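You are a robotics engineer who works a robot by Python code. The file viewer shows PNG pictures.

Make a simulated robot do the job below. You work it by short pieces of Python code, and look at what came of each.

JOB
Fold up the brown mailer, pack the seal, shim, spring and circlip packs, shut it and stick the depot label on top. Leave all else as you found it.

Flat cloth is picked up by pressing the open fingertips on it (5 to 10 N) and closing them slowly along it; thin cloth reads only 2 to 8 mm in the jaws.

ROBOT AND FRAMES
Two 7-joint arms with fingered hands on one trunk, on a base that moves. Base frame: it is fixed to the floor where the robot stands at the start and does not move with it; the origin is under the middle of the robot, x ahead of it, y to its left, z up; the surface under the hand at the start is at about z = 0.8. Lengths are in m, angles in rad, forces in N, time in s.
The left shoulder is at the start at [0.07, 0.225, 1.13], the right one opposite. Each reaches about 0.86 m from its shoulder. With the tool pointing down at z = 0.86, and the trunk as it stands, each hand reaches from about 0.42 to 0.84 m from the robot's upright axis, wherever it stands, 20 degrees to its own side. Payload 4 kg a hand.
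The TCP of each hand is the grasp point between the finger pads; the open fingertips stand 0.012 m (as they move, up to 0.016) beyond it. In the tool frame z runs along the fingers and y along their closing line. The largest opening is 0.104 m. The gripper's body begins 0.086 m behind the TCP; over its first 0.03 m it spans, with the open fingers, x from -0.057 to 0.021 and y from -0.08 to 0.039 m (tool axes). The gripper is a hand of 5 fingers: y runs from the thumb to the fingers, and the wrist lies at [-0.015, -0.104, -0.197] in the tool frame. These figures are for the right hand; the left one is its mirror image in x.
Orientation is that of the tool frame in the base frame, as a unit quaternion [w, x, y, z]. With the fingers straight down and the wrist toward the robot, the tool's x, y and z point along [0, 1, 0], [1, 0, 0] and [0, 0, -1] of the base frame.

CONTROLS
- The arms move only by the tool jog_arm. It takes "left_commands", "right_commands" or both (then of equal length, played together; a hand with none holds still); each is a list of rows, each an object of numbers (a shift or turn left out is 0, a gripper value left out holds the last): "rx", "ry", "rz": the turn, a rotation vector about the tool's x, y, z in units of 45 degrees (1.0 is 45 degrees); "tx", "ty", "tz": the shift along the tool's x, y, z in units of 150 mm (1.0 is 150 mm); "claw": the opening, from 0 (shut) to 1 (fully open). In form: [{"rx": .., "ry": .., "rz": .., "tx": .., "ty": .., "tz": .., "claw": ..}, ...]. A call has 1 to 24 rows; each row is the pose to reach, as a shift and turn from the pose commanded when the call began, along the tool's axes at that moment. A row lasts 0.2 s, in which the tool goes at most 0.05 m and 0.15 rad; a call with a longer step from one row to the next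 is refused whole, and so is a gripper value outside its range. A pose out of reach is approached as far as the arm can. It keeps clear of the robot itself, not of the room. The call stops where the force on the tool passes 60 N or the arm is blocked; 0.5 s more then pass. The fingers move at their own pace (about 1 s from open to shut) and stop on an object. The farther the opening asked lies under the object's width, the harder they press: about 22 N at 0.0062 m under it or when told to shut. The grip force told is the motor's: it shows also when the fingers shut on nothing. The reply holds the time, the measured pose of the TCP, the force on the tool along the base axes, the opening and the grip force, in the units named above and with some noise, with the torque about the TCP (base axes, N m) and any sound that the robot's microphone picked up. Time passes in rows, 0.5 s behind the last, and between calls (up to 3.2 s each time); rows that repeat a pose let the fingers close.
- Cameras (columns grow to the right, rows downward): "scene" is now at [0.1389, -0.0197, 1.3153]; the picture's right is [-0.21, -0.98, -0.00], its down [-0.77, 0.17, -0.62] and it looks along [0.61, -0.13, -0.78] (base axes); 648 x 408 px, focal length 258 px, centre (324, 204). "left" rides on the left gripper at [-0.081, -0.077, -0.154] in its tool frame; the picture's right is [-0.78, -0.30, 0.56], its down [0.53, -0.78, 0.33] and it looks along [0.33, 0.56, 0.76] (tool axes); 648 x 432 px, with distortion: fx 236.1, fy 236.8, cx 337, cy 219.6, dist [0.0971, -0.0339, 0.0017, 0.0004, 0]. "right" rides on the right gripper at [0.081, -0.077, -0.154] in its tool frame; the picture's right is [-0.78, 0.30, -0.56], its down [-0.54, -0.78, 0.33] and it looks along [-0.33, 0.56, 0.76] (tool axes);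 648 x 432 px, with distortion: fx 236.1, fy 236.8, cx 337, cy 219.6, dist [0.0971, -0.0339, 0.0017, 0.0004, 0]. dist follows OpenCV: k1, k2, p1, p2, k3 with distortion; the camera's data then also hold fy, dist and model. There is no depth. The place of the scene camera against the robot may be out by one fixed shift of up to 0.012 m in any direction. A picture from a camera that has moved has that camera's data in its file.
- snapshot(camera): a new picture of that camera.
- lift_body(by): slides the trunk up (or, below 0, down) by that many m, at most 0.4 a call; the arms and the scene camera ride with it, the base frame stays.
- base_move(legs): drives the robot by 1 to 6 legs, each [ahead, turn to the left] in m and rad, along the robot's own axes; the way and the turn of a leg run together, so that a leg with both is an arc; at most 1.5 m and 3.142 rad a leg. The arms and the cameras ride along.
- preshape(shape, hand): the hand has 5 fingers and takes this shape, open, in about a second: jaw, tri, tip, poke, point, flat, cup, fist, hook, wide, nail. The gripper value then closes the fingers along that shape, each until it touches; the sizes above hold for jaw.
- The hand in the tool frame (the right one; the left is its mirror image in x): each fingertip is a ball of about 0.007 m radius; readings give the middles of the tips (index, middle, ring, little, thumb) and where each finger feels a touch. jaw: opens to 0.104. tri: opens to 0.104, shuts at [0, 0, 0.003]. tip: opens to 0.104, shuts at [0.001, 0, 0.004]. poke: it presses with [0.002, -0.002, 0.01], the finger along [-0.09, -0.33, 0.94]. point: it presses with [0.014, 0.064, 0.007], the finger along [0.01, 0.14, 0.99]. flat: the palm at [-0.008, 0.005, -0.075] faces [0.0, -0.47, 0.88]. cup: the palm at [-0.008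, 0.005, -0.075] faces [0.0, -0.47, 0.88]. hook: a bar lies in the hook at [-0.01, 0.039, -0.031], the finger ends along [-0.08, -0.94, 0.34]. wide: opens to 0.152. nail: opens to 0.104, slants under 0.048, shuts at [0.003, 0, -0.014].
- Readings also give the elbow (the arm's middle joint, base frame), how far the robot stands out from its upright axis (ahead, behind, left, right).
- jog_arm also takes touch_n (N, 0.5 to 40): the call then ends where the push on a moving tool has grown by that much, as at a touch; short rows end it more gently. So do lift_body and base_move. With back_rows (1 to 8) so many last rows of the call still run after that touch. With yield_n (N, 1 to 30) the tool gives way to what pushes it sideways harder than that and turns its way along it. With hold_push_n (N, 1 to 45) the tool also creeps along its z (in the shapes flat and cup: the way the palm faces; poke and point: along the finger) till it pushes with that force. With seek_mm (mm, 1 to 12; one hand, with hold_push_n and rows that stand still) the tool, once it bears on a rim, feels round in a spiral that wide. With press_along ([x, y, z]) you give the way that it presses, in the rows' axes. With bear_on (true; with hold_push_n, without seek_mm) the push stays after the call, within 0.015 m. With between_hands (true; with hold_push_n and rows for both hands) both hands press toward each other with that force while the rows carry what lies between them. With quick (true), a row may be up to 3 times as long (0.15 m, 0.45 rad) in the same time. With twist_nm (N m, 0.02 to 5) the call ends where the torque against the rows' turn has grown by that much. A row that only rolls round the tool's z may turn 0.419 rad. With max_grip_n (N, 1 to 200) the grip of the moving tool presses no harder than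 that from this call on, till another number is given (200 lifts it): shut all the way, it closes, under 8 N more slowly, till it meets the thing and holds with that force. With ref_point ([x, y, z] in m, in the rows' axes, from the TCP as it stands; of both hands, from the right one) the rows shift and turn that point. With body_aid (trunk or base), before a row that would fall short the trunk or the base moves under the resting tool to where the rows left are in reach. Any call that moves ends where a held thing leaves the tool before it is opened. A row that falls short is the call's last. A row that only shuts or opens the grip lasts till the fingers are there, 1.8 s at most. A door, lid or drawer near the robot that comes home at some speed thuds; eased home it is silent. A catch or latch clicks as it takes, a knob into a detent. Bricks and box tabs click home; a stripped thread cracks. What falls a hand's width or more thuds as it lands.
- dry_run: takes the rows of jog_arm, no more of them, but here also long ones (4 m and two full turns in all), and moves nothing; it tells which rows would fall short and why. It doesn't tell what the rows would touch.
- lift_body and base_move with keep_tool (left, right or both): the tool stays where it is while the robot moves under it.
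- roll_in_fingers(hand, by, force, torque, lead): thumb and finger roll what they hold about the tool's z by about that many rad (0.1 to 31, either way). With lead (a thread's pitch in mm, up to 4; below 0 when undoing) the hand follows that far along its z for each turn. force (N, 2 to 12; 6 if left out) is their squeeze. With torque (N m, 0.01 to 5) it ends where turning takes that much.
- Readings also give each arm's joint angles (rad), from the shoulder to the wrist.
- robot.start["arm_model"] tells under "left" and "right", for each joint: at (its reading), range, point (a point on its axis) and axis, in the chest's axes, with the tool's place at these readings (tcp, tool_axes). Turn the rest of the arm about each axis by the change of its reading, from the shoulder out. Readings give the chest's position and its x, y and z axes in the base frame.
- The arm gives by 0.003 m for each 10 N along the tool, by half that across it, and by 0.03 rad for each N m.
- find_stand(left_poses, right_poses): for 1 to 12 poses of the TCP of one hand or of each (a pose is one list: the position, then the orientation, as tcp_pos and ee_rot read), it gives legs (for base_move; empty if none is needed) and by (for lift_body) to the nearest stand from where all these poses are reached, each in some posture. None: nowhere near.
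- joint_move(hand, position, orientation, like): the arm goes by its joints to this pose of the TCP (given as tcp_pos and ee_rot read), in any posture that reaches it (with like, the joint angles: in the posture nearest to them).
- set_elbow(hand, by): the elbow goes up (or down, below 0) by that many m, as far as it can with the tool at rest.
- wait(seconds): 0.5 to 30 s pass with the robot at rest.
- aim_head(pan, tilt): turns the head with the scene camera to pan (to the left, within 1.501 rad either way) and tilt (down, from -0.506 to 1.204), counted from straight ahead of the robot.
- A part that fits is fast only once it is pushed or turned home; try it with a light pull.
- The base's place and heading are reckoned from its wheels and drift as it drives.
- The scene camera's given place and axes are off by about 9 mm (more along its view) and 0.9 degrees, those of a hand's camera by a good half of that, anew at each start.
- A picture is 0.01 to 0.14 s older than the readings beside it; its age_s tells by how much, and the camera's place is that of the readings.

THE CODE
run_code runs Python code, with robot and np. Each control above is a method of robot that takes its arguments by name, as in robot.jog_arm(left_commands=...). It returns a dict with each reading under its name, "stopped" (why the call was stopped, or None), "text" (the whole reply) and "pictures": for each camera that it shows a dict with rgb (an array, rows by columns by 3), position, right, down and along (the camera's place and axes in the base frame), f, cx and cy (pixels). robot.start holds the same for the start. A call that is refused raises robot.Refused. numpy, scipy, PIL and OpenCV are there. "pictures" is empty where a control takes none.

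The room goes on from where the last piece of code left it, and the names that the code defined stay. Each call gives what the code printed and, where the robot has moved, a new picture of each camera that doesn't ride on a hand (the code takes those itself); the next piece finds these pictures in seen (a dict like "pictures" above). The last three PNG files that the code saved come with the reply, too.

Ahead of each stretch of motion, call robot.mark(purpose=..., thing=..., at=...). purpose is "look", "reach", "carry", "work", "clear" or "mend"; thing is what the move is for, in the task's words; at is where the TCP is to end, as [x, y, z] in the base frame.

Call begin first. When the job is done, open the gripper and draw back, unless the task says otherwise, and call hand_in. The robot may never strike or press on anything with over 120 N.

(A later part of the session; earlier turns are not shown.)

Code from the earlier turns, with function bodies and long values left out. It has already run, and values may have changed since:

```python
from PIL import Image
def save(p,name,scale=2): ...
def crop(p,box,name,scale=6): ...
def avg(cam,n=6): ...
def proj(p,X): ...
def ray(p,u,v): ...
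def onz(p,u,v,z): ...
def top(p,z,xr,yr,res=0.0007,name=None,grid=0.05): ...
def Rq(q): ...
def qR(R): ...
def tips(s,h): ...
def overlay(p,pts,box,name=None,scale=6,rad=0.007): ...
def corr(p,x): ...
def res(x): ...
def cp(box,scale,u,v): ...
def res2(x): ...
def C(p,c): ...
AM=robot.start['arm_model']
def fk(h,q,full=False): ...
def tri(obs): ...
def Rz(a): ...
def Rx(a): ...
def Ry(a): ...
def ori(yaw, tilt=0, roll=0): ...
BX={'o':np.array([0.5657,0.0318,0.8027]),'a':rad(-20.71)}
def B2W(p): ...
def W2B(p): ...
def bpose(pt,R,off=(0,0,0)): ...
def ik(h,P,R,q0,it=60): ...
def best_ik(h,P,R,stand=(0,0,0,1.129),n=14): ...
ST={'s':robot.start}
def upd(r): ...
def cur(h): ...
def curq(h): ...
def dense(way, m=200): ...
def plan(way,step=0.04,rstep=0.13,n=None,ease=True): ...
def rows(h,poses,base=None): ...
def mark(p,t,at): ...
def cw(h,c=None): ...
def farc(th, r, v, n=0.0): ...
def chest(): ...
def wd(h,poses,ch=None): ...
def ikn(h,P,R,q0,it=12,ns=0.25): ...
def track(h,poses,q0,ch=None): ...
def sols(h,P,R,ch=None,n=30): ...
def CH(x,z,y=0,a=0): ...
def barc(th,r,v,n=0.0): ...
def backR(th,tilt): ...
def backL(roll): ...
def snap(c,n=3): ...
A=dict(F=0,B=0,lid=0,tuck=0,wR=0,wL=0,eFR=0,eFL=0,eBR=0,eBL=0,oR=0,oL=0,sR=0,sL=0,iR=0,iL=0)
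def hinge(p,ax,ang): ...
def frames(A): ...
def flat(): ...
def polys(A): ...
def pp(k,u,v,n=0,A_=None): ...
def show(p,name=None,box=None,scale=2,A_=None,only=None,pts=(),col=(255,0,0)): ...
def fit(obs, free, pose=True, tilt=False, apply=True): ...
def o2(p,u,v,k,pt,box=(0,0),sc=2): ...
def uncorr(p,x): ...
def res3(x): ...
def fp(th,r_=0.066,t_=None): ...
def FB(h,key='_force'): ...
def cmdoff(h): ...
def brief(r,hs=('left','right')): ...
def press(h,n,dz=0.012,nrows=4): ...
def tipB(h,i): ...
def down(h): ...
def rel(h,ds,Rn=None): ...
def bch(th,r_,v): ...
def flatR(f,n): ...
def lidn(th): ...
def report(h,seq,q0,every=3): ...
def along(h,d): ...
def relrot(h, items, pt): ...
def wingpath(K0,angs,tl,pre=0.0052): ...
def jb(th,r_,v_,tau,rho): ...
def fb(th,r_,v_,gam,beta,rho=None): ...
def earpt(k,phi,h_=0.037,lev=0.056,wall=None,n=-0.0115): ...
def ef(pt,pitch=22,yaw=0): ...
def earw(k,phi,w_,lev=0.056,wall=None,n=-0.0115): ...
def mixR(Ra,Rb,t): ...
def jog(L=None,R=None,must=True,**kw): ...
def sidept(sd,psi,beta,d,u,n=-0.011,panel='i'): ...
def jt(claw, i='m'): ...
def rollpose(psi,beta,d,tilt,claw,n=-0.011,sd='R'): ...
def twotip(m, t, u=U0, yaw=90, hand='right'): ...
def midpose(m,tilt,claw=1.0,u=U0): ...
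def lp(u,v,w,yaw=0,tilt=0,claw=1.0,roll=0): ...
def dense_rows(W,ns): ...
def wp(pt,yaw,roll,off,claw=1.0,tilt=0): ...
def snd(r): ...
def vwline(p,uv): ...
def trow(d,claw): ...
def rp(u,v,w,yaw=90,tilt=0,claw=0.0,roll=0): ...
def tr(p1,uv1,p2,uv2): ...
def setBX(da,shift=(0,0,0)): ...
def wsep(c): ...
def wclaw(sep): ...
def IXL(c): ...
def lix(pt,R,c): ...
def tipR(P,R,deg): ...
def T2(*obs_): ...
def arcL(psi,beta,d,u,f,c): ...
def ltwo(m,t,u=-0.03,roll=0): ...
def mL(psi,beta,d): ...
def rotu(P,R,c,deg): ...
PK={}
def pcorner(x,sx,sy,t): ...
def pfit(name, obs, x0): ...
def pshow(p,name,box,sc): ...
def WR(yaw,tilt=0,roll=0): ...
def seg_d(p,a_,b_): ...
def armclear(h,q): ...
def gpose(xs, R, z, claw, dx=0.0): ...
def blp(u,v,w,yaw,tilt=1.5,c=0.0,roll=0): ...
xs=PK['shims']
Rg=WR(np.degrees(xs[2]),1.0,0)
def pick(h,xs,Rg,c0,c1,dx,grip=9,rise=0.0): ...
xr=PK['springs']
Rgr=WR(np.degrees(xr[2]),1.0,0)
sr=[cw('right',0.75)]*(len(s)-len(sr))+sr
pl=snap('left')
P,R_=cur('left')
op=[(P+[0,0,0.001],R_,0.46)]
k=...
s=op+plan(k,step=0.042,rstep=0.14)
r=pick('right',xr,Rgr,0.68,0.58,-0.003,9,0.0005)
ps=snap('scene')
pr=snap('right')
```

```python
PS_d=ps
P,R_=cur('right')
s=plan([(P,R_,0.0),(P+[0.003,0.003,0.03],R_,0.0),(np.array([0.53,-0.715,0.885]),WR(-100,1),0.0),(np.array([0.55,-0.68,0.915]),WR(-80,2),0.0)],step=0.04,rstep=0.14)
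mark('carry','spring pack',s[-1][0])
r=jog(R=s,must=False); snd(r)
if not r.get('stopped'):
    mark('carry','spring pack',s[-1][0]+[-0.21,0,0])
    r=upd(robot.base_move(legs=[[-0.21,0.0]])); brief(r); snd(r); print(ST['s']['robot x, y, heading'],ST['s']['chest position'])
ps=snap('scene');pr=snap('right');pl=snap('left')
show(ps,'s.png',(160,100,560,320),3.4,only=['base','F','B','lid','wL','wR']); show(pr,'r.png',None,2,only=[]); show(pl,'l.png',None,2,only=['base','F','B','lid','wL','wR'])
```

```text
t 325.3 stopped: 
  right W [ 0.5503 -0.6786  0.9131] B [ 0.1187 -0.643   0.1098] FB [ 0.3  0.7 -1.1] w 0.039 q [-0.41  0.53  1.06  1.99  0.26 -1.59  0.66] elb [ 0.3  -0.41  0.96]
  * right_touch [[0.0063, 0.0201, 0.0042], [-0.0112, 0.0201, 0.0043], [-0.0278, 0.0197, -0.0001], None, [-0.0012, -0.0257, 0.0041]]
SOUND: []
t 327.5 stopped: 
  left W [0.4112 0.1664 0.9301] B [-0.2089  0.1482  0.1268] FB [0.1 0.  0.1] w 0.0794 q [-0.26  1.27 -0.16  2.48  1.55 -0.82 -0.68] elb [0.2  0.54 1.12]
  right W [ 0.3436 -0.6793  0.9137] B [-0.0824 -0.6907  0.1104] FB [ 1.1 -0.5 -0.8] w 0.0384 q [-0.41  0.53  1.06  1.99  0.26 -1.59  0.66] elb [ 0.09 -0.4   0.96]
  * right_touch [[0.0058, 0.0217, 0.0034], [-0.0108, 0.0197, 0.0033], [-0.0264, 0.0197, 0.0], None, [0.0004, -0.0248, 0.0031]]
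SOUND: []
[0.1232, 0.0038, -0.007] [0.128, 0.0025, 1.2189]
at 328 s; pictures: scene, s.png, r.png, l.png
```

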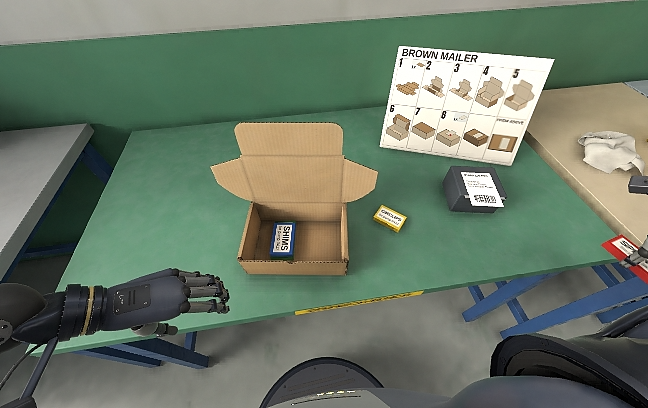

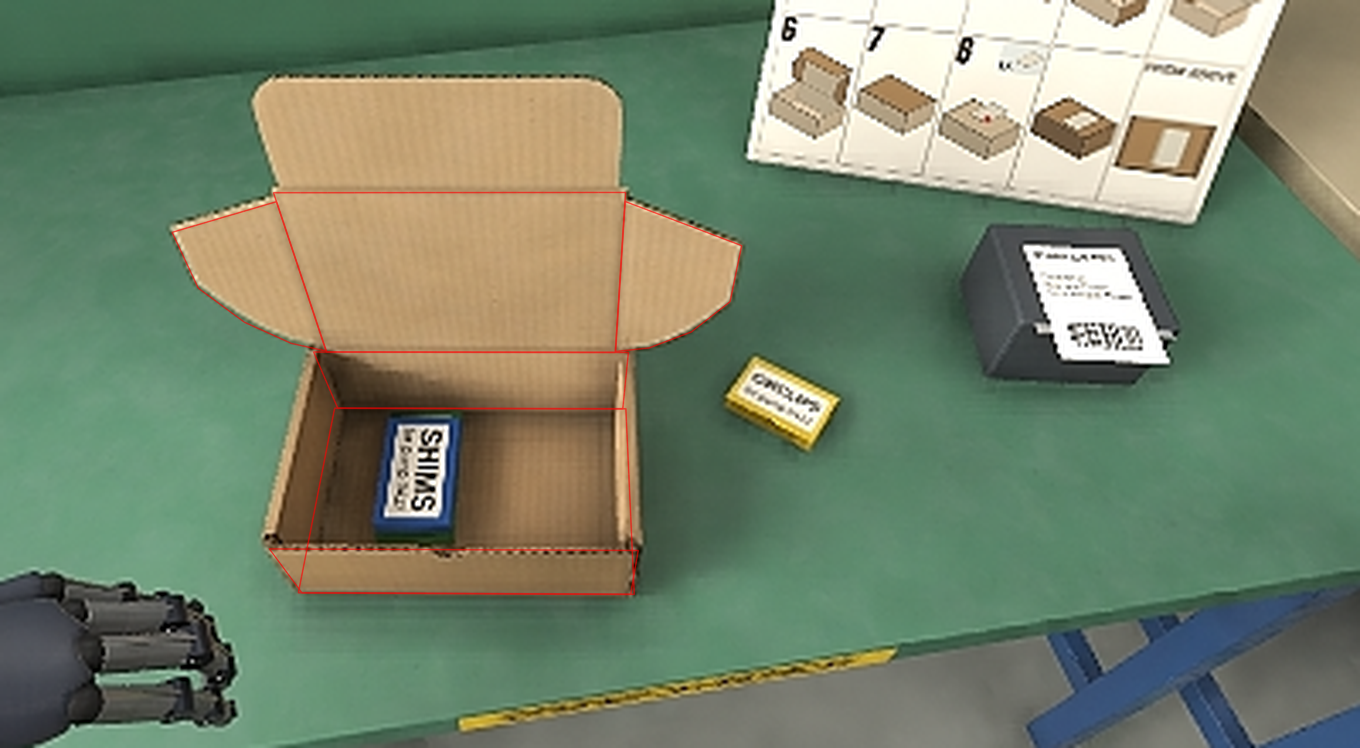

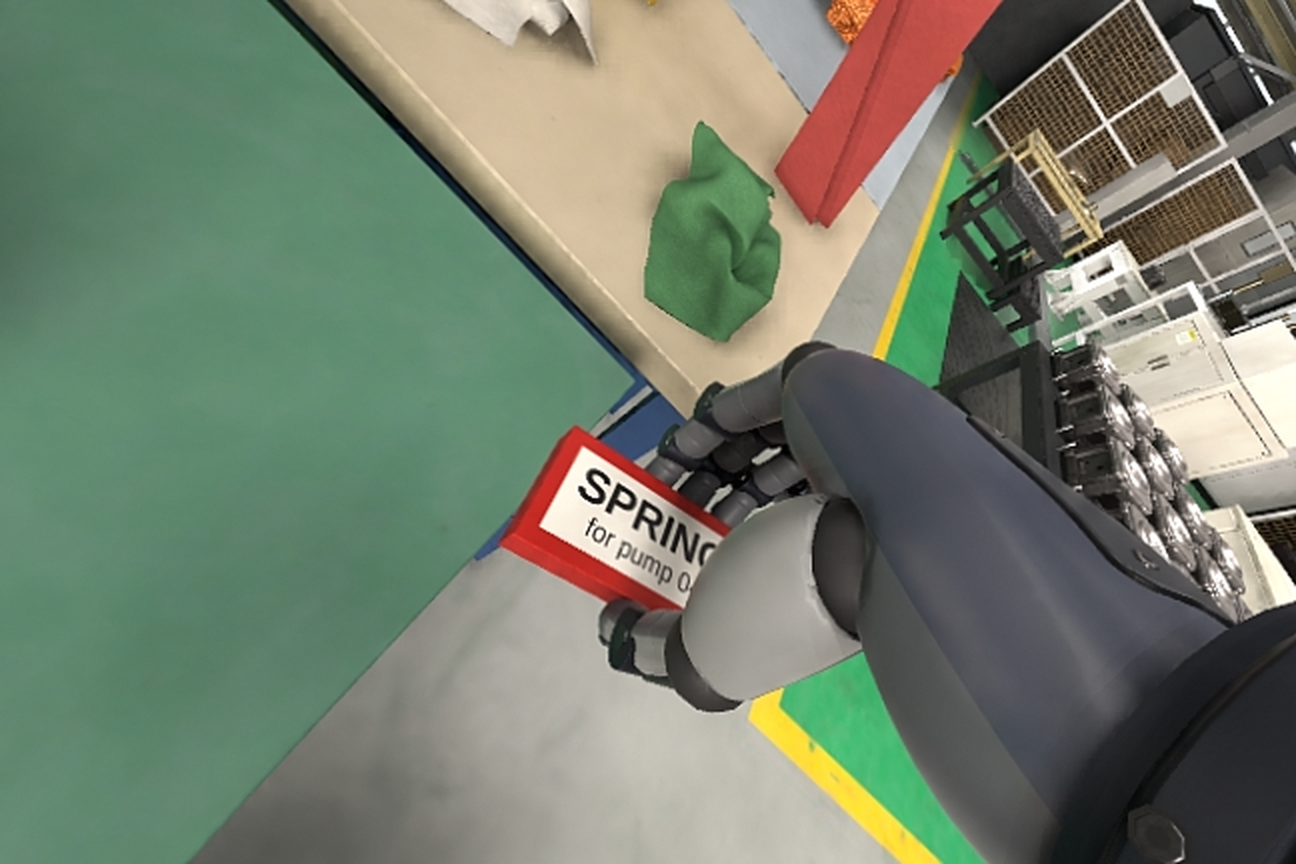

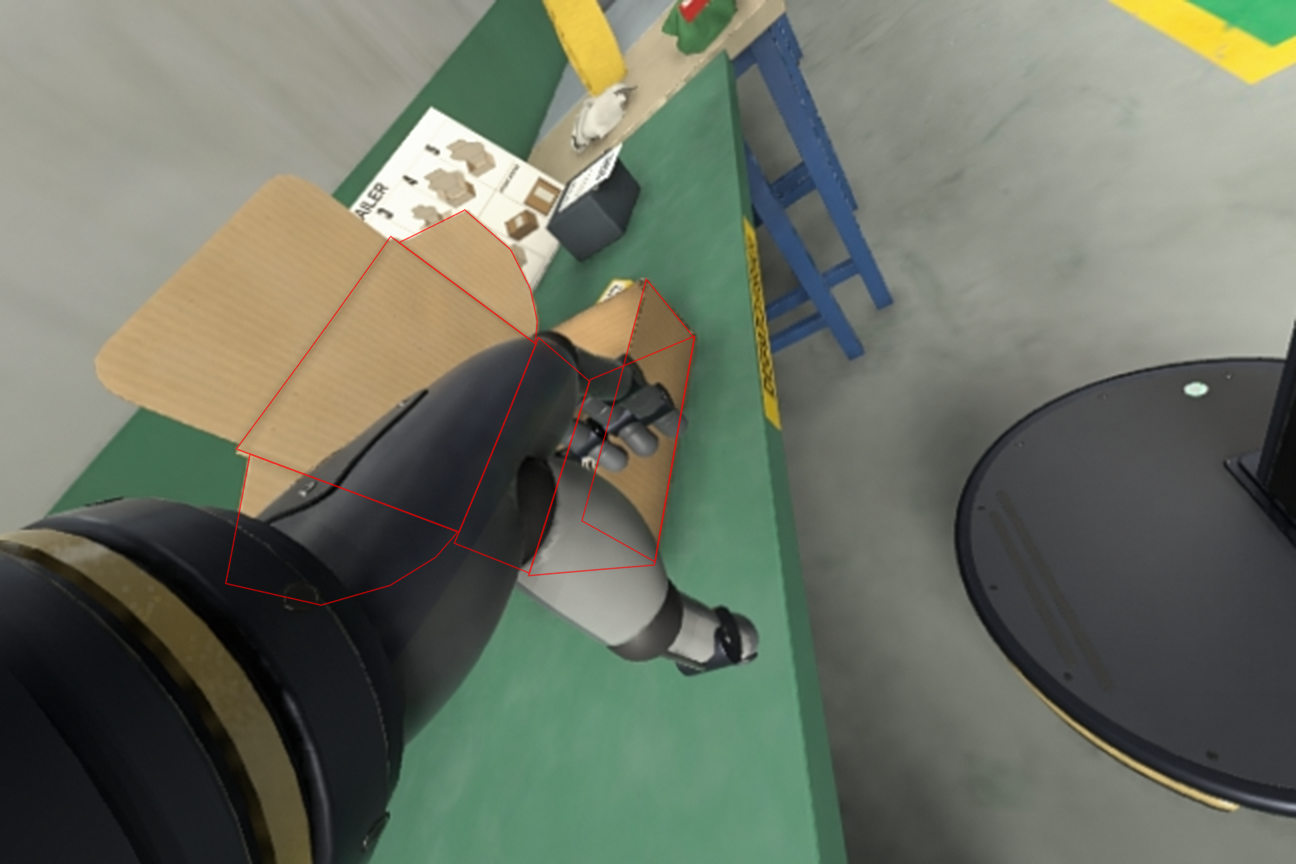

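```python
print(cur('right')); print(BX, A)
ps=snap('scene',3) if True else None
```

```text
(array([ 0.3436, -0.6793,  0.9137]), array([[ 0.9859,  0.1674,  0.003 ],
       [ 0.1674, -0.9852, -0.0359],
       [-0.003 ,  0.0359, -0.9994]]))
{'o': array([ 0.581 , -0.0255,  0.8033]), 'a': np.float64(-0.229427458357103)} {'F': np.float64(87.00077276741553), 'B': np.float64(93.2534709189805), 'lid': np.float64(-5.538627428139107), 'tuck': 0, 'wR': np.float64(7.830846786414633), 'wL': np.float64(-1.6953985453179317), 'eFR': 90, 'eFL': 90, 'eBR': 90, 'eBL': 90, 'oR': 90, 'oL': 90, 'sR': 90, 'sL': 90, 'iR': 90, 'iL': 90}
at 328 s; pictures: none, as the robot has not moved
```

```python
show(ps,'a.png',(120,0,520,300),2.5)
P0,R0=cur('right')
way=[(P0,R0,0.0),(np.array([0.42,-0.60,0.915]),WR(-60,2),0.0),(np.array([0.50,-0.42,0.915]),WR(-10,0),0.0),(np.array([0.53,-0.27,0.915]),WR(45,0),0.0),rp(0,-0.10,0.112,88),rp(0.005,-0.037,0.10,90),rp(0.005,-0.037,0.05,90)]
seq=plan(way,0.045,0.14)
print(len(seq))
T=report('right',seq,ST['s']['right_joints'] if 'right_joints' in ST['s'] else None,2)
print([k for k in ST['s'].keys()])
```

```text
23
Traceback (most recent call last):
  File "code37", line 11, in report
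    T=track(h,seq,q0); w_=wd(h,seq)
  File "code13", line 17, in track
    q,e=ikn(h,Rc.T@(p[0]-c),Rc.T@p[1],q); out.append((q.copy(),e,np.minimum(q-lo,hi-q).min(),c+Rc@fk(h,q,True)[2][3]))
        ~~~^^^^^^^^^^^^^^^^^^^^^^^^^^^^^
  File "code13", line 5, in ikn
    p,Rt,pts,axs=fk(h,q,True)
                 ~~^^^^^^^^^^
  File "code8", line 8, in fk
    Ri=Ro.from_rotvec(a*(q[i]-m['at'][i])).as_matrix()
                         ~^^^
IndexError: too many indices for array: array is 0-dimensional, but 1 were indexed
at 328 s; pictures: a.png
```

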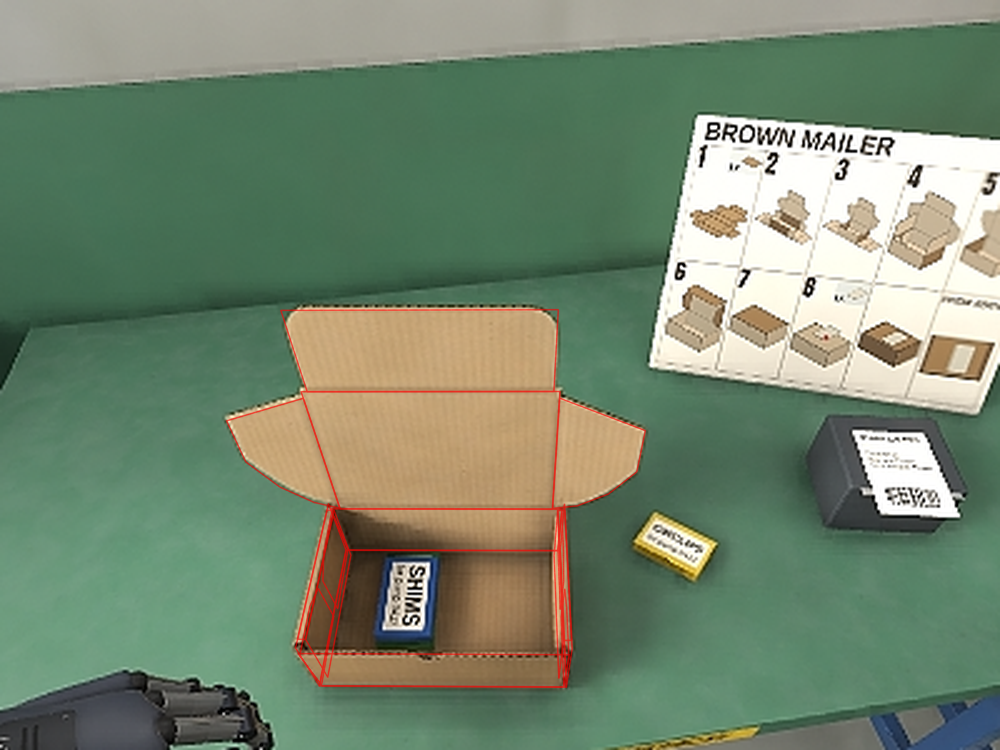

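```python
T=report('right',seq,ST['s']['right_joint angles'],2)
for i in range(10,23): print(i,W2B(seq[i][0]).round(3),armclear('right',T[i][0]))
jog(R=seq,dry=True);
```

```text
0 [-0.41  0.53  1.02  2.02  0.28 -1.59  0.65] err 0.000 m 0.42 [ 0.09 -0.4   0.96] 0.38
2 [-0.41  0.55  0.88  2.13  0.36 -1.56  0.6 ] err 0.000 m 0.39 [ 0.1  -0.41  0.96] 0.35
4 [-0.43  0.58  0.77  2.21  0.48 -1.51  0.52] err 0.000 m 0.30 [ 0.09 -0.42  0.97] 0.32
6 [-0.45  0.64  0.66  2.27  0.59 -1.46  0.45] err 0.000 m 0.24 [ 0.1  -0.43  0.98] 0.31
8 [-0.44  0.72  0.55  2.3   0.71 -1.39  0.35] err 0.000 m 0.21 [ 0.11 -0.45  0.99] 0.3
10 [-0.43  0.82  0.45  2.31  0.85 -1.3   0.21] err 0.000 m 0.21 [ 0.12 -0.47  1.01] 0.3
12 [-0.38  0.92  0.34  2.28  1.   -1.23  0.04] err 0.000 m 0.23 [ 0.14 -0.49  1.03] 0.3
14 [-0.23  1.02  0.14  2.25  1.15 -1.16 -0.12] err 0.000 m 0.26 [ 0.17 -0.51  1.05] 0.31
16 [ 0.09  1.03 -0.21  2.21  1.24 -1.18 -0.26] err 0.000 m 0.31 [ 0.23 -0.5   1.05] 0.32
18 [ 0.43  0.84 -0.53  2.12  1.24 -1.31 -0.38] err 0.000 m 0.39 [ 0.31 -0.46  1.02] 0.35
20 [ 0.64  0.62 -0.76  1.98  1.18 -1.34 -0.39] err 0.000 m 0.53 [ 0.37 -0.4   1.01] 0.39
22 [ 0.61  0.6  -0.86  1.87  1.13 -1.21 -0.47] err 0.000 m 0.64 [ 0.37 -0.4   1.  ] 0.41
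10 [ 0.011 -0.363  0.112] (np.float64(0.463), np.float64(0.297))
11 [ 0.011 -0.344  0.112] (np.float64(0.463), np.float64(0.288))
12 [ 0.01  -0.324  0.112] (np.float64(0.462), np.float64(0.278))
13 [ 0.009 -0.304  0.112] (np.float64(0.461), np.float64(0.266))
14 [ 0.007 -0.281  0.112] (np.float64(0.458), np.float64(0.25))
15 [ 0.006 -0.255  0.112] (np.float64(0.453), np.float64(0.23))
16 [ 0.005 -0.223  0.112] (np.float64(0.441), np.float64(0.205))
17 [ 0.002 -0.184  0.112] (np.float64(0.419), np.float64(0.176))
18 [ 0.    -0.139  0.112] (np.float64(0.384), np.float64(0.147))
19 [ 0.    -0.095  0.112] (np.float64(0.342), np.float64(0.122))
20 [ 0.004 -0.051  0.107] (np.float64(0.302), np.float64(0.085))
21 [ 0.005 -0.037  0.07 ] (np.float64(0.297), np.float64(0.073))
22 [ 0.005 -0.037  0.05 ] (np.float64(0.301), np.float64(0.065))
23 rows: every row is in reach
at 328 s; pictures: scene
```

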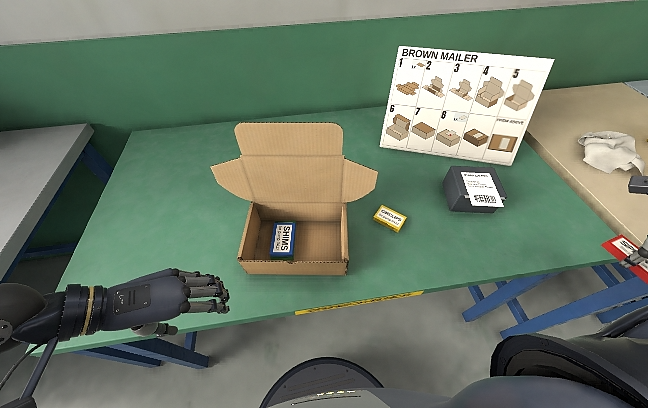

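```python
way[-1]=rp(0.003,-0.037,0.032,90); way[-2]=rp(0.003,-0.037,0.10,90)
seq=plan(way,0.045,0.14); print(len(seq))
mark('carry','spring pack',rp(0.003,-0.037,0.013)[0])
r=jog(R=seq); snd(r)
ps=snap('scene',2); pr=snap('right',2)
show(ps,'a.png',(180,100,420,300),4,only=['base']); show(pr,'b.png',None,1.5,only=['base'])
```

```text
24
t 332.9 stopped: 
  right W [ 0.5734 -0.0622  0.8317] B [ 0.001  -0.0375  0.0284] FB [-0.5  0.3  0.3] w 0.0384 q [ 0.41  0.44 -0.63  1.84  0.99 -1.36 -0.61] elb [ 0.33 -0.35  0.95]
  * right_touch [[0.0063, 0.0207, 0.0038], [-0.0103, 0.0192, 0.0042], [-0.0269, 0.0196, -0.0007], None, [0.0003, -0.0238, 0.0031]]
SOUND: []
at 333 s; pictures: scene, a.png, b.png
```

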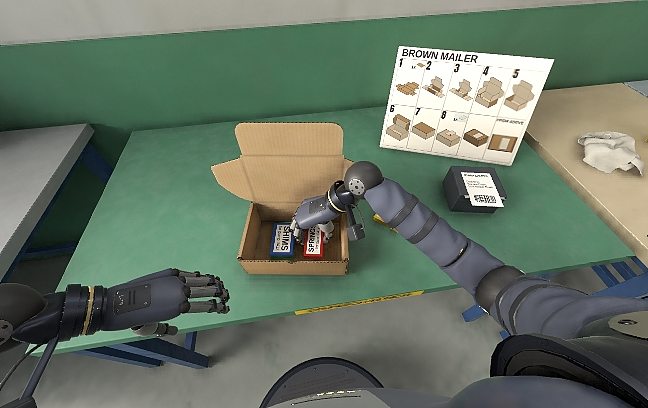

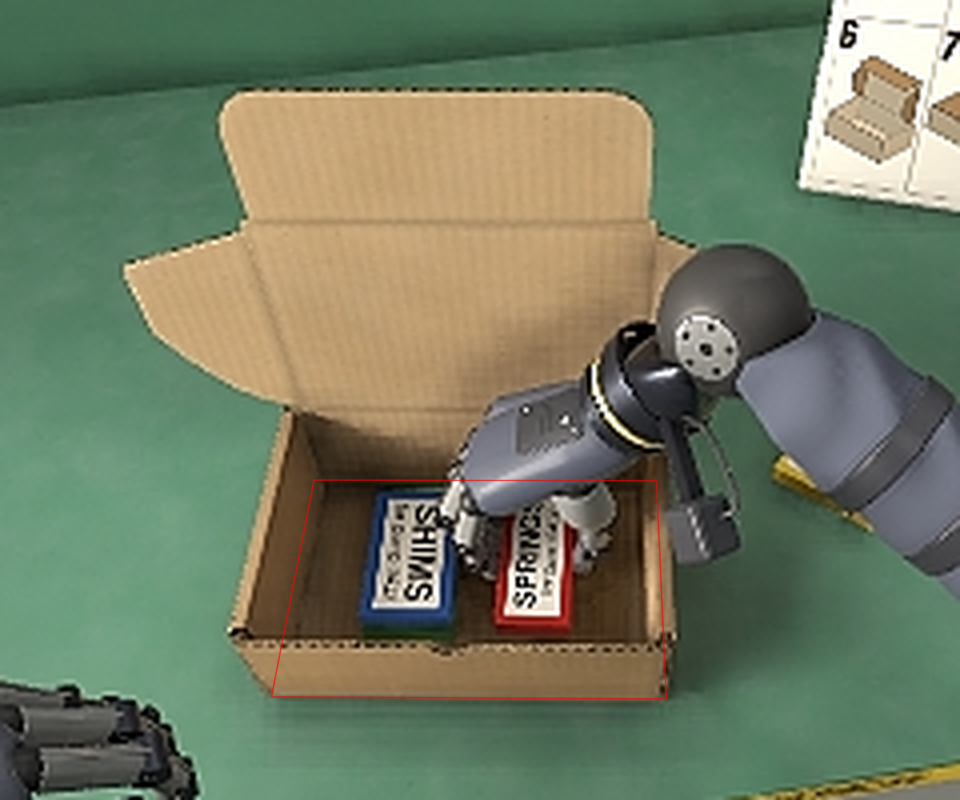

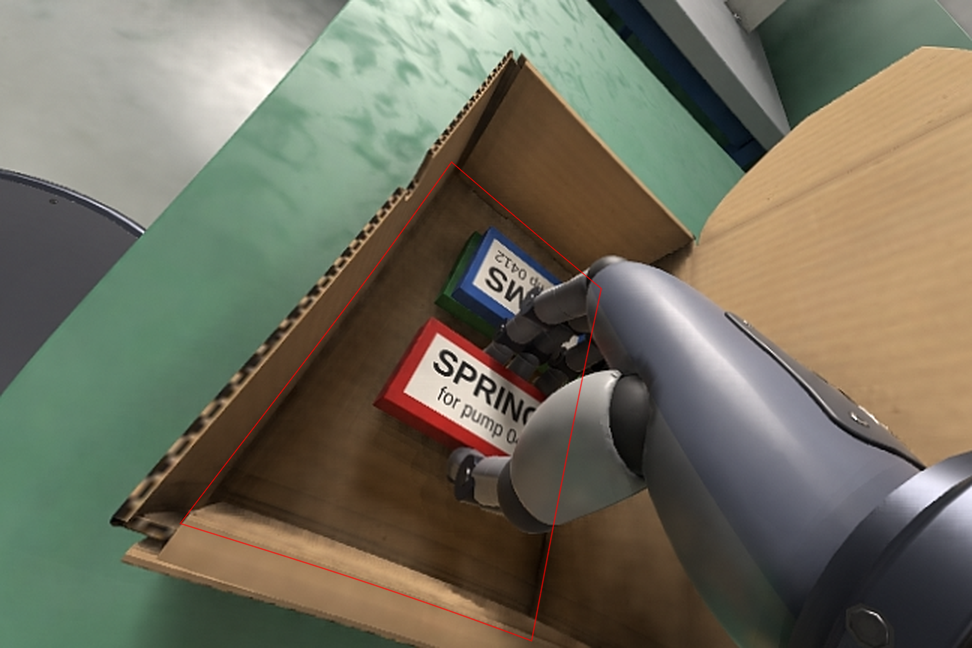

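```python
r=jog(R=[rp(0.003,-0.039,w) for w in (0.02,0.016,0.013,0.010,0.008)],touch_n=2.5)
P,R=cur('right'); print(FB('right'))
```

```text
t 334.9 stopped: stopped in row 5 (right hand): the force on the tool changed by as much as was asked; the 
  right W [ 0.5752 -0.0624  0.8161] B [ 0.0028 -0.0373  0.0128] FB [-0.2 -0.7  1.5] w 0.0383 q [ 0.39  0.44 -0.63  1.8   0.99 -1.32 -0.65] elb [ 0.33 -0.36  0.94]
  * right_touch [[0.0057, 0.0203, 0.0033], [-0.0097, 0.0207, 0.0035], [-0.0279, 0.0201, -0.0001], None, [-0.0003, -0.0239, 0.0037]]
[-0.1557 -0.6525  1.5   ]
at 335 s; pictures: scene
```

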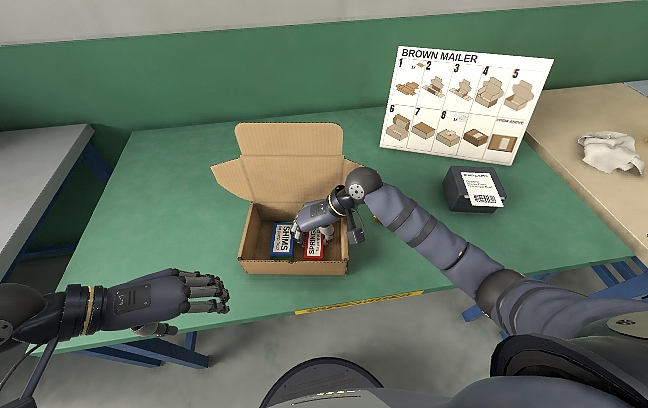

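```python
from scipy.spatial import cKDTree
def boxcloud(A_=None,keys=None,n=25):
    out=[]
    for k,g in polys(A_ or A).items():
        if keys and k not in keys: continue
        g=np.array(g); c=g.mean(0)
        for i in range(len(g)):
            e=np.linspace(g[i],g[(i+1)%len(g)],n)
            for f in np.linspace(0,1,9)[1:]: out.append(c+(e-c)*f)
    return B2W(np.vstack(out))
def handpts(h,claw):
    o=0.0075+0.052*claw
    prof=[(o+0.007,0.008),(o+0.015,-0.02),(max(o+0.011,0.045),-0.05),(0.039,-0.086),(0.02,-0.116),(-0.03,-0.16)]
    pr_=np.vstack([np.linspace(prof[i],prof[i+1],5) for i in range(len(prof)-1)])
    X=[[x,y,z] for x in np.linspace(-0.056,0.02,6) for y,z in pr_ if not (x<-0.04 and z>-0.012)]
    th=np.linspace([0,-o-0.007,0.008],[0,-0.075,-0.1],10); X+=list(th)+list(th+[0.012,0.007,0])+list(th+[-0.012,0.007,0])
    for d in np.vstack([np.eye(3),-np.eye(3)]): X+= [np.array([0.081,-0.077,-0.154])+0.022*d, np.array([-0.015,-0.104,-0.197])+0.04*d]
    X=np.array(X)
    if h=='left': X[:,0]*=-1
    return X
def clear(h,seq,keys=None,A_=None):
    t=cKDTree(boxcloud(A_,keys)); return np.round([t.query(p[0]+handpts(h,p[2])@p[1].T)[0].min() for p in seq],3)
xs=PK['circlips']; print(xs, W2B(np.r_[xs[:2],0.81]))
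Rg=WR(43.0)
P0,R0=cur('right')
hov=gpose(xs,Rg,0.842,0.92,-0.003)
way=[(P0,R0,0.54),rp(0.0,-0.037,0.06,90,0,0.54),rp(-0.003,-0.045,0.103,89,0,0.54),rp(-0.01,-0.12,0.112,82,0,0.6),rp(0.0,-0.22,0.10,66,0,0.75),rp(0.04,-0.255,0.06,58,0,0.9),hov]
seq=plan(way,0.045,0.14); print(len(seq)); print(clear('right',seq)); print([W2B(p[0]).round(3).tolist() for p in seq])
T=report('right',seq,ST['s']['right_joint angles'],3)
```

```text
[ 0.6062 -0.2817 -0.8201  0.0757  0.0502  0.0119] [ 0.0829 -0.2437  0.0067]
10
[0.014 0.019 0.018 0.024 0.018 0.003 0.014 0.029 0.03  0.031]
[[0.002, -0.037, 0.035], [-0.001, -0.038, 0.078], [-0.006, -0.061, 0.108], [-0.01, -0.103, 0.112], [-0.009, -0.146, 0.111], [-0.005, -0.188, 0.106], [0.004, -0.229, 0.096], [0.028, -0.253, 0.071], [0.062, -0.249, 0.047], [0.08, -0.242, 0.039]]
0 [ 0.44  0.47 -0.65  1.85  1.02 -1.35 -0.58] err 0.000 m 0.66 [ 0.34 -0.36  0.95] 0.42
3 [ 0.48  0.73 -0.58  2.12  1.18 -1.37 -0.35] err 0.000 m 0.40 [ 0.32 -0.43  1.  ] 0.35
6 [ 0.11  1.15 -0.32  2.18  1.27 -1.02 -0.26] err 0.000 m 0.33 [ 0.23 -0.52  1.08] 0.33
9 [ 0.25  0.98 -0.44  1.87  1.18 -0.99 -0.32] err 0.000 m 0.64 [ 0.26 -0.49  1.04] 0.41
at 335 s; pictures: none, as the robot has not moved
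```

```python
way=[(P0,R0,0.54),rp(0.0,-0.037,0.06,90,0,0.54),rp(-0.005,-0.045,0.105,89,0,0.54),rp(-0.022,-0.12,0.114,84,0,0.6),rp(-0.02,-0.22,0.105,70,0,0.72),rp(0.03,-0.262,0.065,59,0,0.88),hov]
seq=plan(way,0.04,0.14); print(len(seq)); c_=clear('right',seq); print(c_)
assert c_.min()>0.011
mark('clear','spring pack',P0)
r=jog(R=[(P0,R0,0.54)],must=False)
mark('reach','circlip pack',hov[0])
r=jog(R=seq); snd(r)
ps=snap('scene',3); pr=snap('right',3)
show(ps,'a.png',(180,100,460,300),3.5,only=['base','wR']); Image.fromarray(pshow(pr,'circlips',(100,0,548,380),2.2)).save('b.png')
```

```text
12
[0.014 0.018 0.023 0.021 0.036 0.022 0.022 0.019 0.035 0.036 0.032 0.031]
t 336.4 stopped: 
  right W [ 0.5754 -0.0625  0.8157] B [ 0.003  -0.0373  0.0124] FB [ 0.2  0.7 -0.6] w 0.059 q [ 0.39  0.44 -0.63  1.8   0.99 -1.32 -0.65] elb [ 0.33 -0.36  0.94]
  * left_mean force [0.16, -0.12, 0.05]
  * right_mean force [-0.29, -0.33, 0.51]
t 339.3 stopped: 
  right W [ 0.604  -0.2803  0.8392] B [ 0.0804 -0.2429  0.0359] FB [-0.2  0.1 -1.2] w 0.0954 q [ 0.13  0.75 -0.16  1.87  1.05 -1.21 -0.45] elb [ 0.24 -0.44  0.98]
SOUND: []
at 339 s; pictures: scene, a.png, b.png
```

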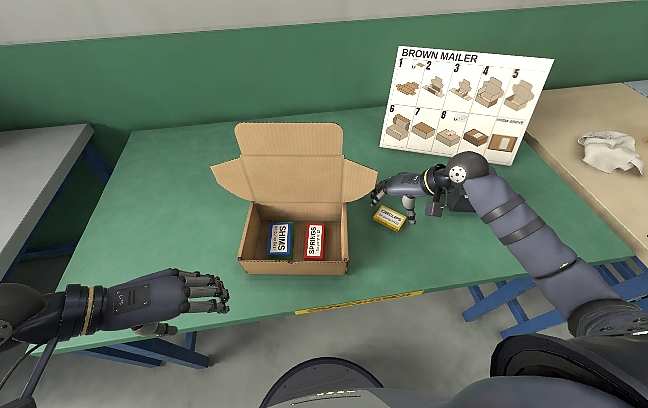

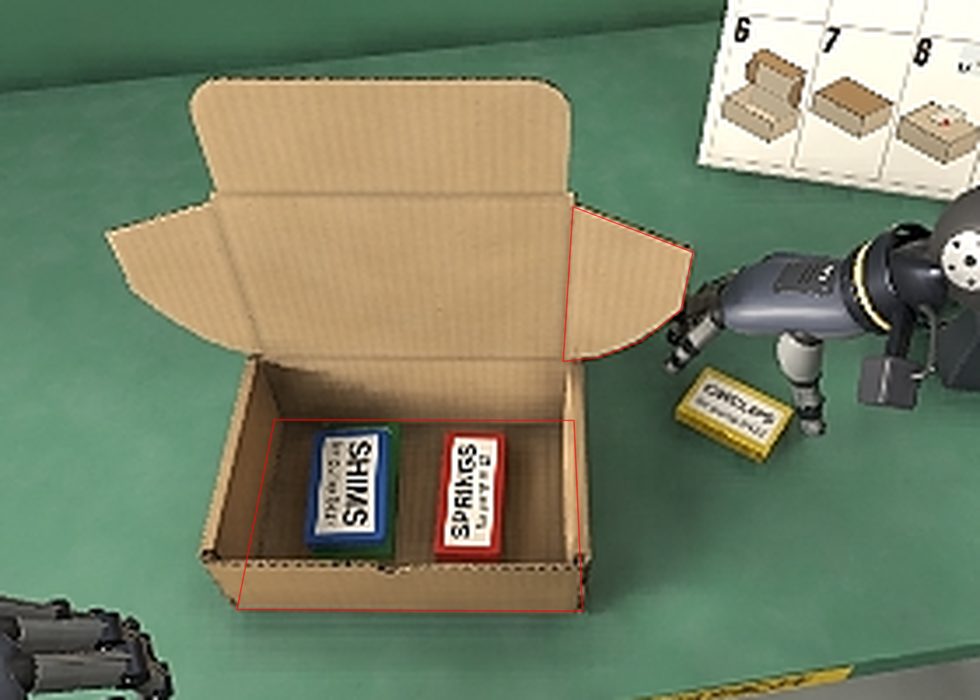

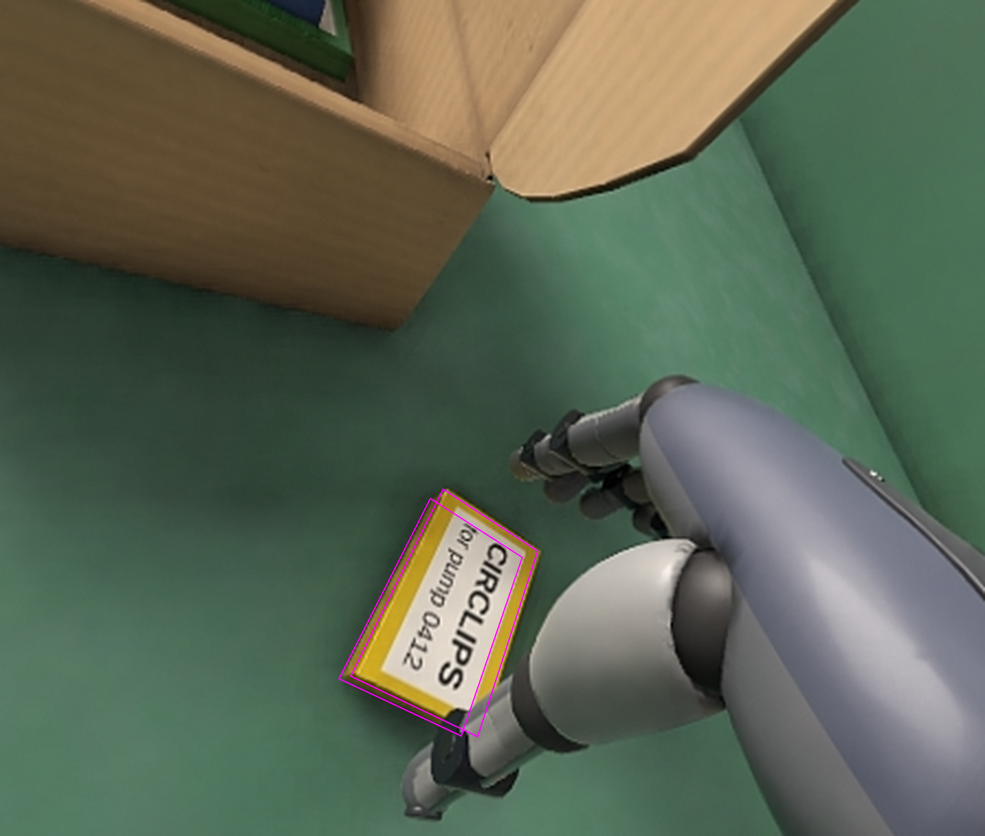

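```python
mark('reach','circlip pack',gpose(xs,Rg,0.812,0.9,-0.006)[0])
r=pick('right',xs,Rg,0.92,0.88,-0.006,9,0.0005)
pr=snap('right',2); Image.fromarray(pshow(pr,'circlips',(100,0,548,380),2.2)).save('b.png')
```

```text
t 341.5 stopped: stopped in row 6 (right hand): the force on the tool changed by as much as was asked; the 
  right W [ 0.6015 -0.2768  0.8121] B [ 0.0772 -0.2401  0.0088] FB [-0.   0.5  2.7] w 0.0906 q [ 0.09  0.72 -0.18  1.83  1.03 -1.15 -0.48] elb [ 0.23 -0.44  0.97]
  * right_touch [None, [-0.0084, 0.0534, 0.0119], None, None, None]
[[ 0.6361 -0.2366  0.8088]
 [ 0.6471 -0.2502  0.8091]
 [ 0.6599 -0.2613  0.8116]
 [ 0.6694 -0.2734  0.8295]
 [ 0.5616 -0.3135  0.8086]]
t 342.8 stopped: 
  right W [ 0.6014 -0.2768  0.8122] B [ 0.0771 -0.2401  0.0089] FB [-1.1  0.2  0.4] w 0.0687 q [ 0.1   0.72 -0.18  1.83  1.02 -1.16 -0.48] elb [ 0.24 -0.44  0.97]
  * right_touch [[0.0059, 0.0384, 0.004], [-0.0104, 0.0395, 0.0066], [-0.0265, 0.0379, -0.0001], None, [0.0011, -0.0365, 0.0031]]
SOUND: []
[[ 0.6295 -0.2432  0.8083]
 [ 0.6409 -0.2552  0.8082]
 [ 0.652  -0.2667  0.8119]
 [ 0.6588 -0.2822  0.8243]
 [ 0.5702 -0.3044  0.8101]] 9.0 [[0.0056, 0.0434, 0.0039], [-0.0109, 0.0437, 0.004], [-0.0269, 0.044, 0.0003], [-0.0429, 0.0385, -0.0121], [0.0009, -0.0416, 0.0021]]
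at 343 s; pictures: scene, b.png
```

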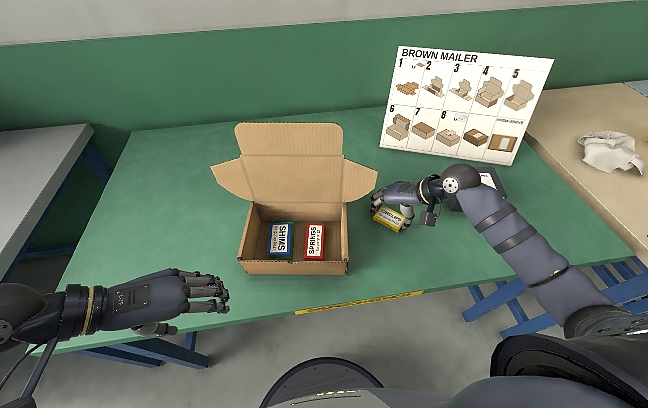

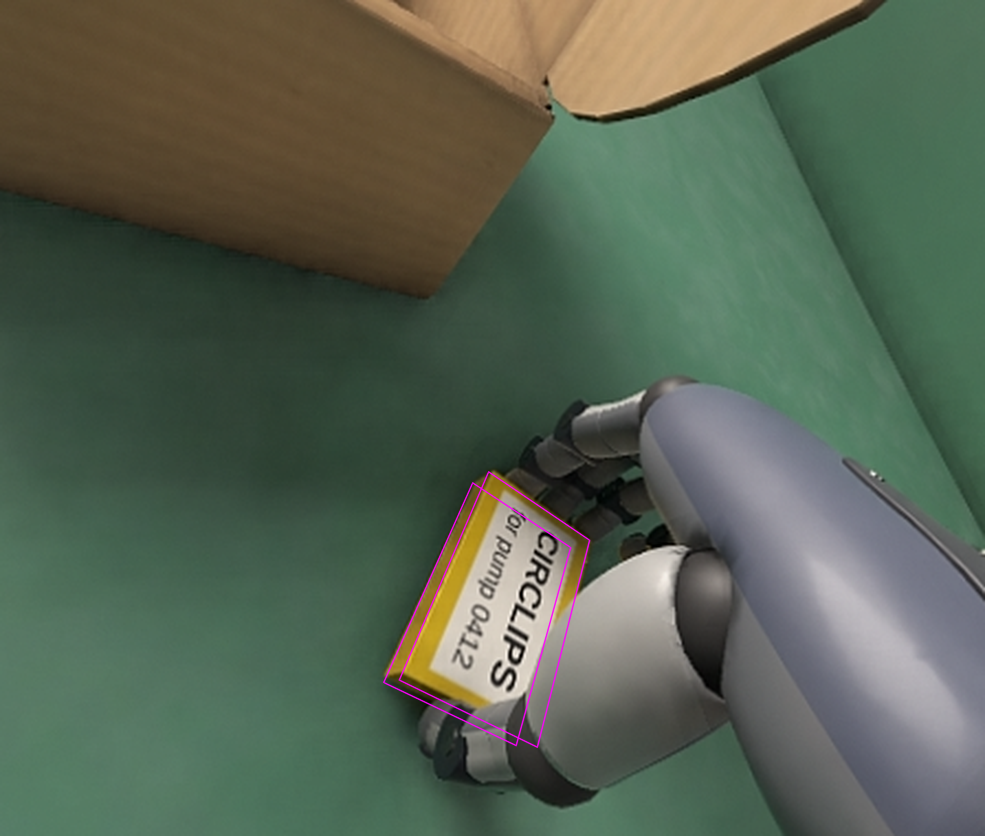

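```python
P0,R0=cur('right')
way=[(P0,R0,0.0),rp(0.07,-0.245,0.035,57,0,0.0),rp(0.025,-0.255,0.075,61,0,0.0),rp(-0.02,-0.215,0.112,72,0,0.0),rp(-0.022,-0.12,0.118,85,0,0.0),rp(-0.004,-0.045,0.108,90,0,0.0),rp(0.0,-0.037,0.075,90),rp(0.0,-0.037,0.042,90)]
seq=plan(way,0.04,0.14); print(len(seq)); c_=clear('right',[(p[0],p[1],0.69) for p in seq]); print(c_)
print([W2B(p[0]).round(3).tolist() for p in seq])
assert c_.min()>0.009
mark('carry','circlip pack',rp(0,-0.037,0.027)[0])
r=jog(R=seq); snd(r)
r=jog(R=[rp(0.0,-0.037,w) for w in (0.034,0.030,0.027,0.024,0.021)],touch_n=2.0)
pr=snap('right',2); show(pr,'b.png',None,1.5,only=['base'])
```

```text
12
[0.035 0.029 0.039 0.029 0.016 0.025 0.032 0.035 0.023 0.02  0.016 0.013]
[[0.073, -0.244, 0.027], [0.051, -0.249, 0.055], [0.022, -0.255, 0.078], [-0.003, -0.241, 0.099], [-0.021, -0.213, 0.112], [-0.024, -0.176, 0.116], [-0.023, -0.139, 0.118], [-0.02, -0.102, 0.118], [-0.011, -0.067, 0.114], [-0.002, -0.04, 0.097], [-0.0, -0.037, 0.06], [-0.0, -0.037, 0.042]]
t 346.1 stopped: 
  right W [ 0.5716 -0.0612  0.8447] B [-0.001  -0.0369  0.0414] FB [-0.3  0.  -0.4] w 0.069 q [ 0.44  0.47 -0.65  1.88  1.01 -1.36 -0.57] elb [ 0.34 -0.36  0.95]
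  * right_touch [[0.0059, 0.0388, 0.0041], [-0.0109, 0.0381, 0.0041], [-0.028, 0.0376, 0.0002], None, [-0.0001, -0.0357, 0.0029]]
SOUND: []
t 347.8 stopped: stopped in row 5 (right hand): the force on the tool changed by as much as was asked; the 
  right W [ 0.5732 -0.0625  0.8312] B [ 0.0009 -0.0378  0.0279] FB [-0.2  0.6  1.4] w 0.0686 q [ 0.43  0.46 -0.65  1.84  1.01 -1.33 -0.61] elb [ 0.33 -0.36  0.95]
  * right_touch [[0.0062, 0.0384, 0.0038], [-0.0109, 0.0375, 0.004], [-0.0277, 0.0377, 0.0002], None, [0.0003, -0.0361, 0.0027]]
at 348 s; pictures: scene, b.png
```

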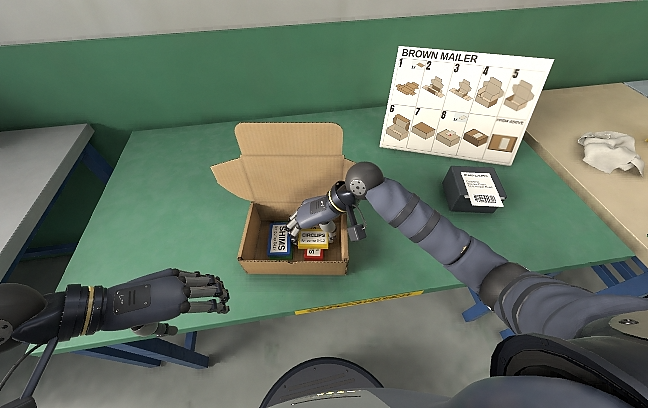

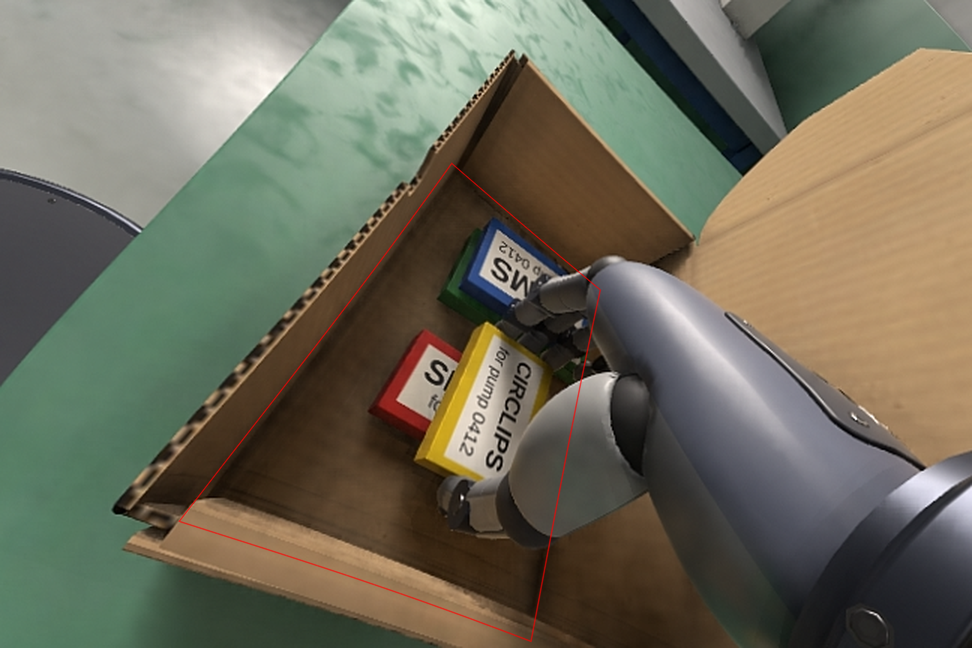

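```python
G=polys(A)
for k in ('lid','tuck','wR','wL','F'): print(k,np.round(G[k],4).tolist())
print(np.round(AM['left']['range'],2).tolist(), ST['s']['left_joint angles'], ST['s']['left_fingertips'], ST['s']['trunk travel left (down, up)'], ST['s']['stands out'])
print(W2B(cur('left')[0]))
```

```text
lid [[0.0734, -0.106, 0.0809], [0.0794, -0.106, 0.2308], [0.0794, 0.106, 0.2308], [0.0734, 0.106, 0.0809]]
tuck [[0.0794, -0.101, 0.2308], [0.0824, -0.101, 0.3067], [0.0824, 0.101, 0.3067], [0.0794, 0.101, 0.2308]]
wR [[0.0734, -0.106, 0.0819], [0.0705, -0.1298, 0.09], [0.0676, -0.1575, 0.1121], [0.0659, -0.1793, 0.1462], [0.068, -0.1793, 0.1972], [0.0791, -0.106, 0.2238]]
wL [[0.0734, 0.106, 0.0819], [0.0745, 0.13, 0.0898], [0.0762, 0.158, 0.1118], [0.0782, 0.18, 0.1457], [0.0802, 0.18, 0.1967], [0.0791, 0.106, 0.2238]]
F [[-0.0822, -0.1155, 0.0809], [-0.078, -0.1155, 0.0], [-0.078, 0.1155, 0.0], [-0.0822, 0.1155, 0.0809]]
[[-1.15, 2.97], [-0.4, 2.57], [-2.57, 2.57], [0.03, 2.51], [-2.86, 2.86], [-2.01, 2.01], [-3.0, 3.0]] [-0.257, 1.272, -0.161, 2.48, 1.55, -0.824, -0.684] [[-0.0054, 0.0459, 0.0037], [0.0121, 0.0463, 0.0035], [0.028, 0.0463, 0.0017], [0.0427, 0.0479, -0.0147], [0.0008, -0.0485, 0.0028]] [-0.714, 0.226] [0.513, 0.27, 0.617, 0.438]
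[-0.2103  0.1481  0.1258]
at 348 s; pictures: none, as the robot has not moved
```

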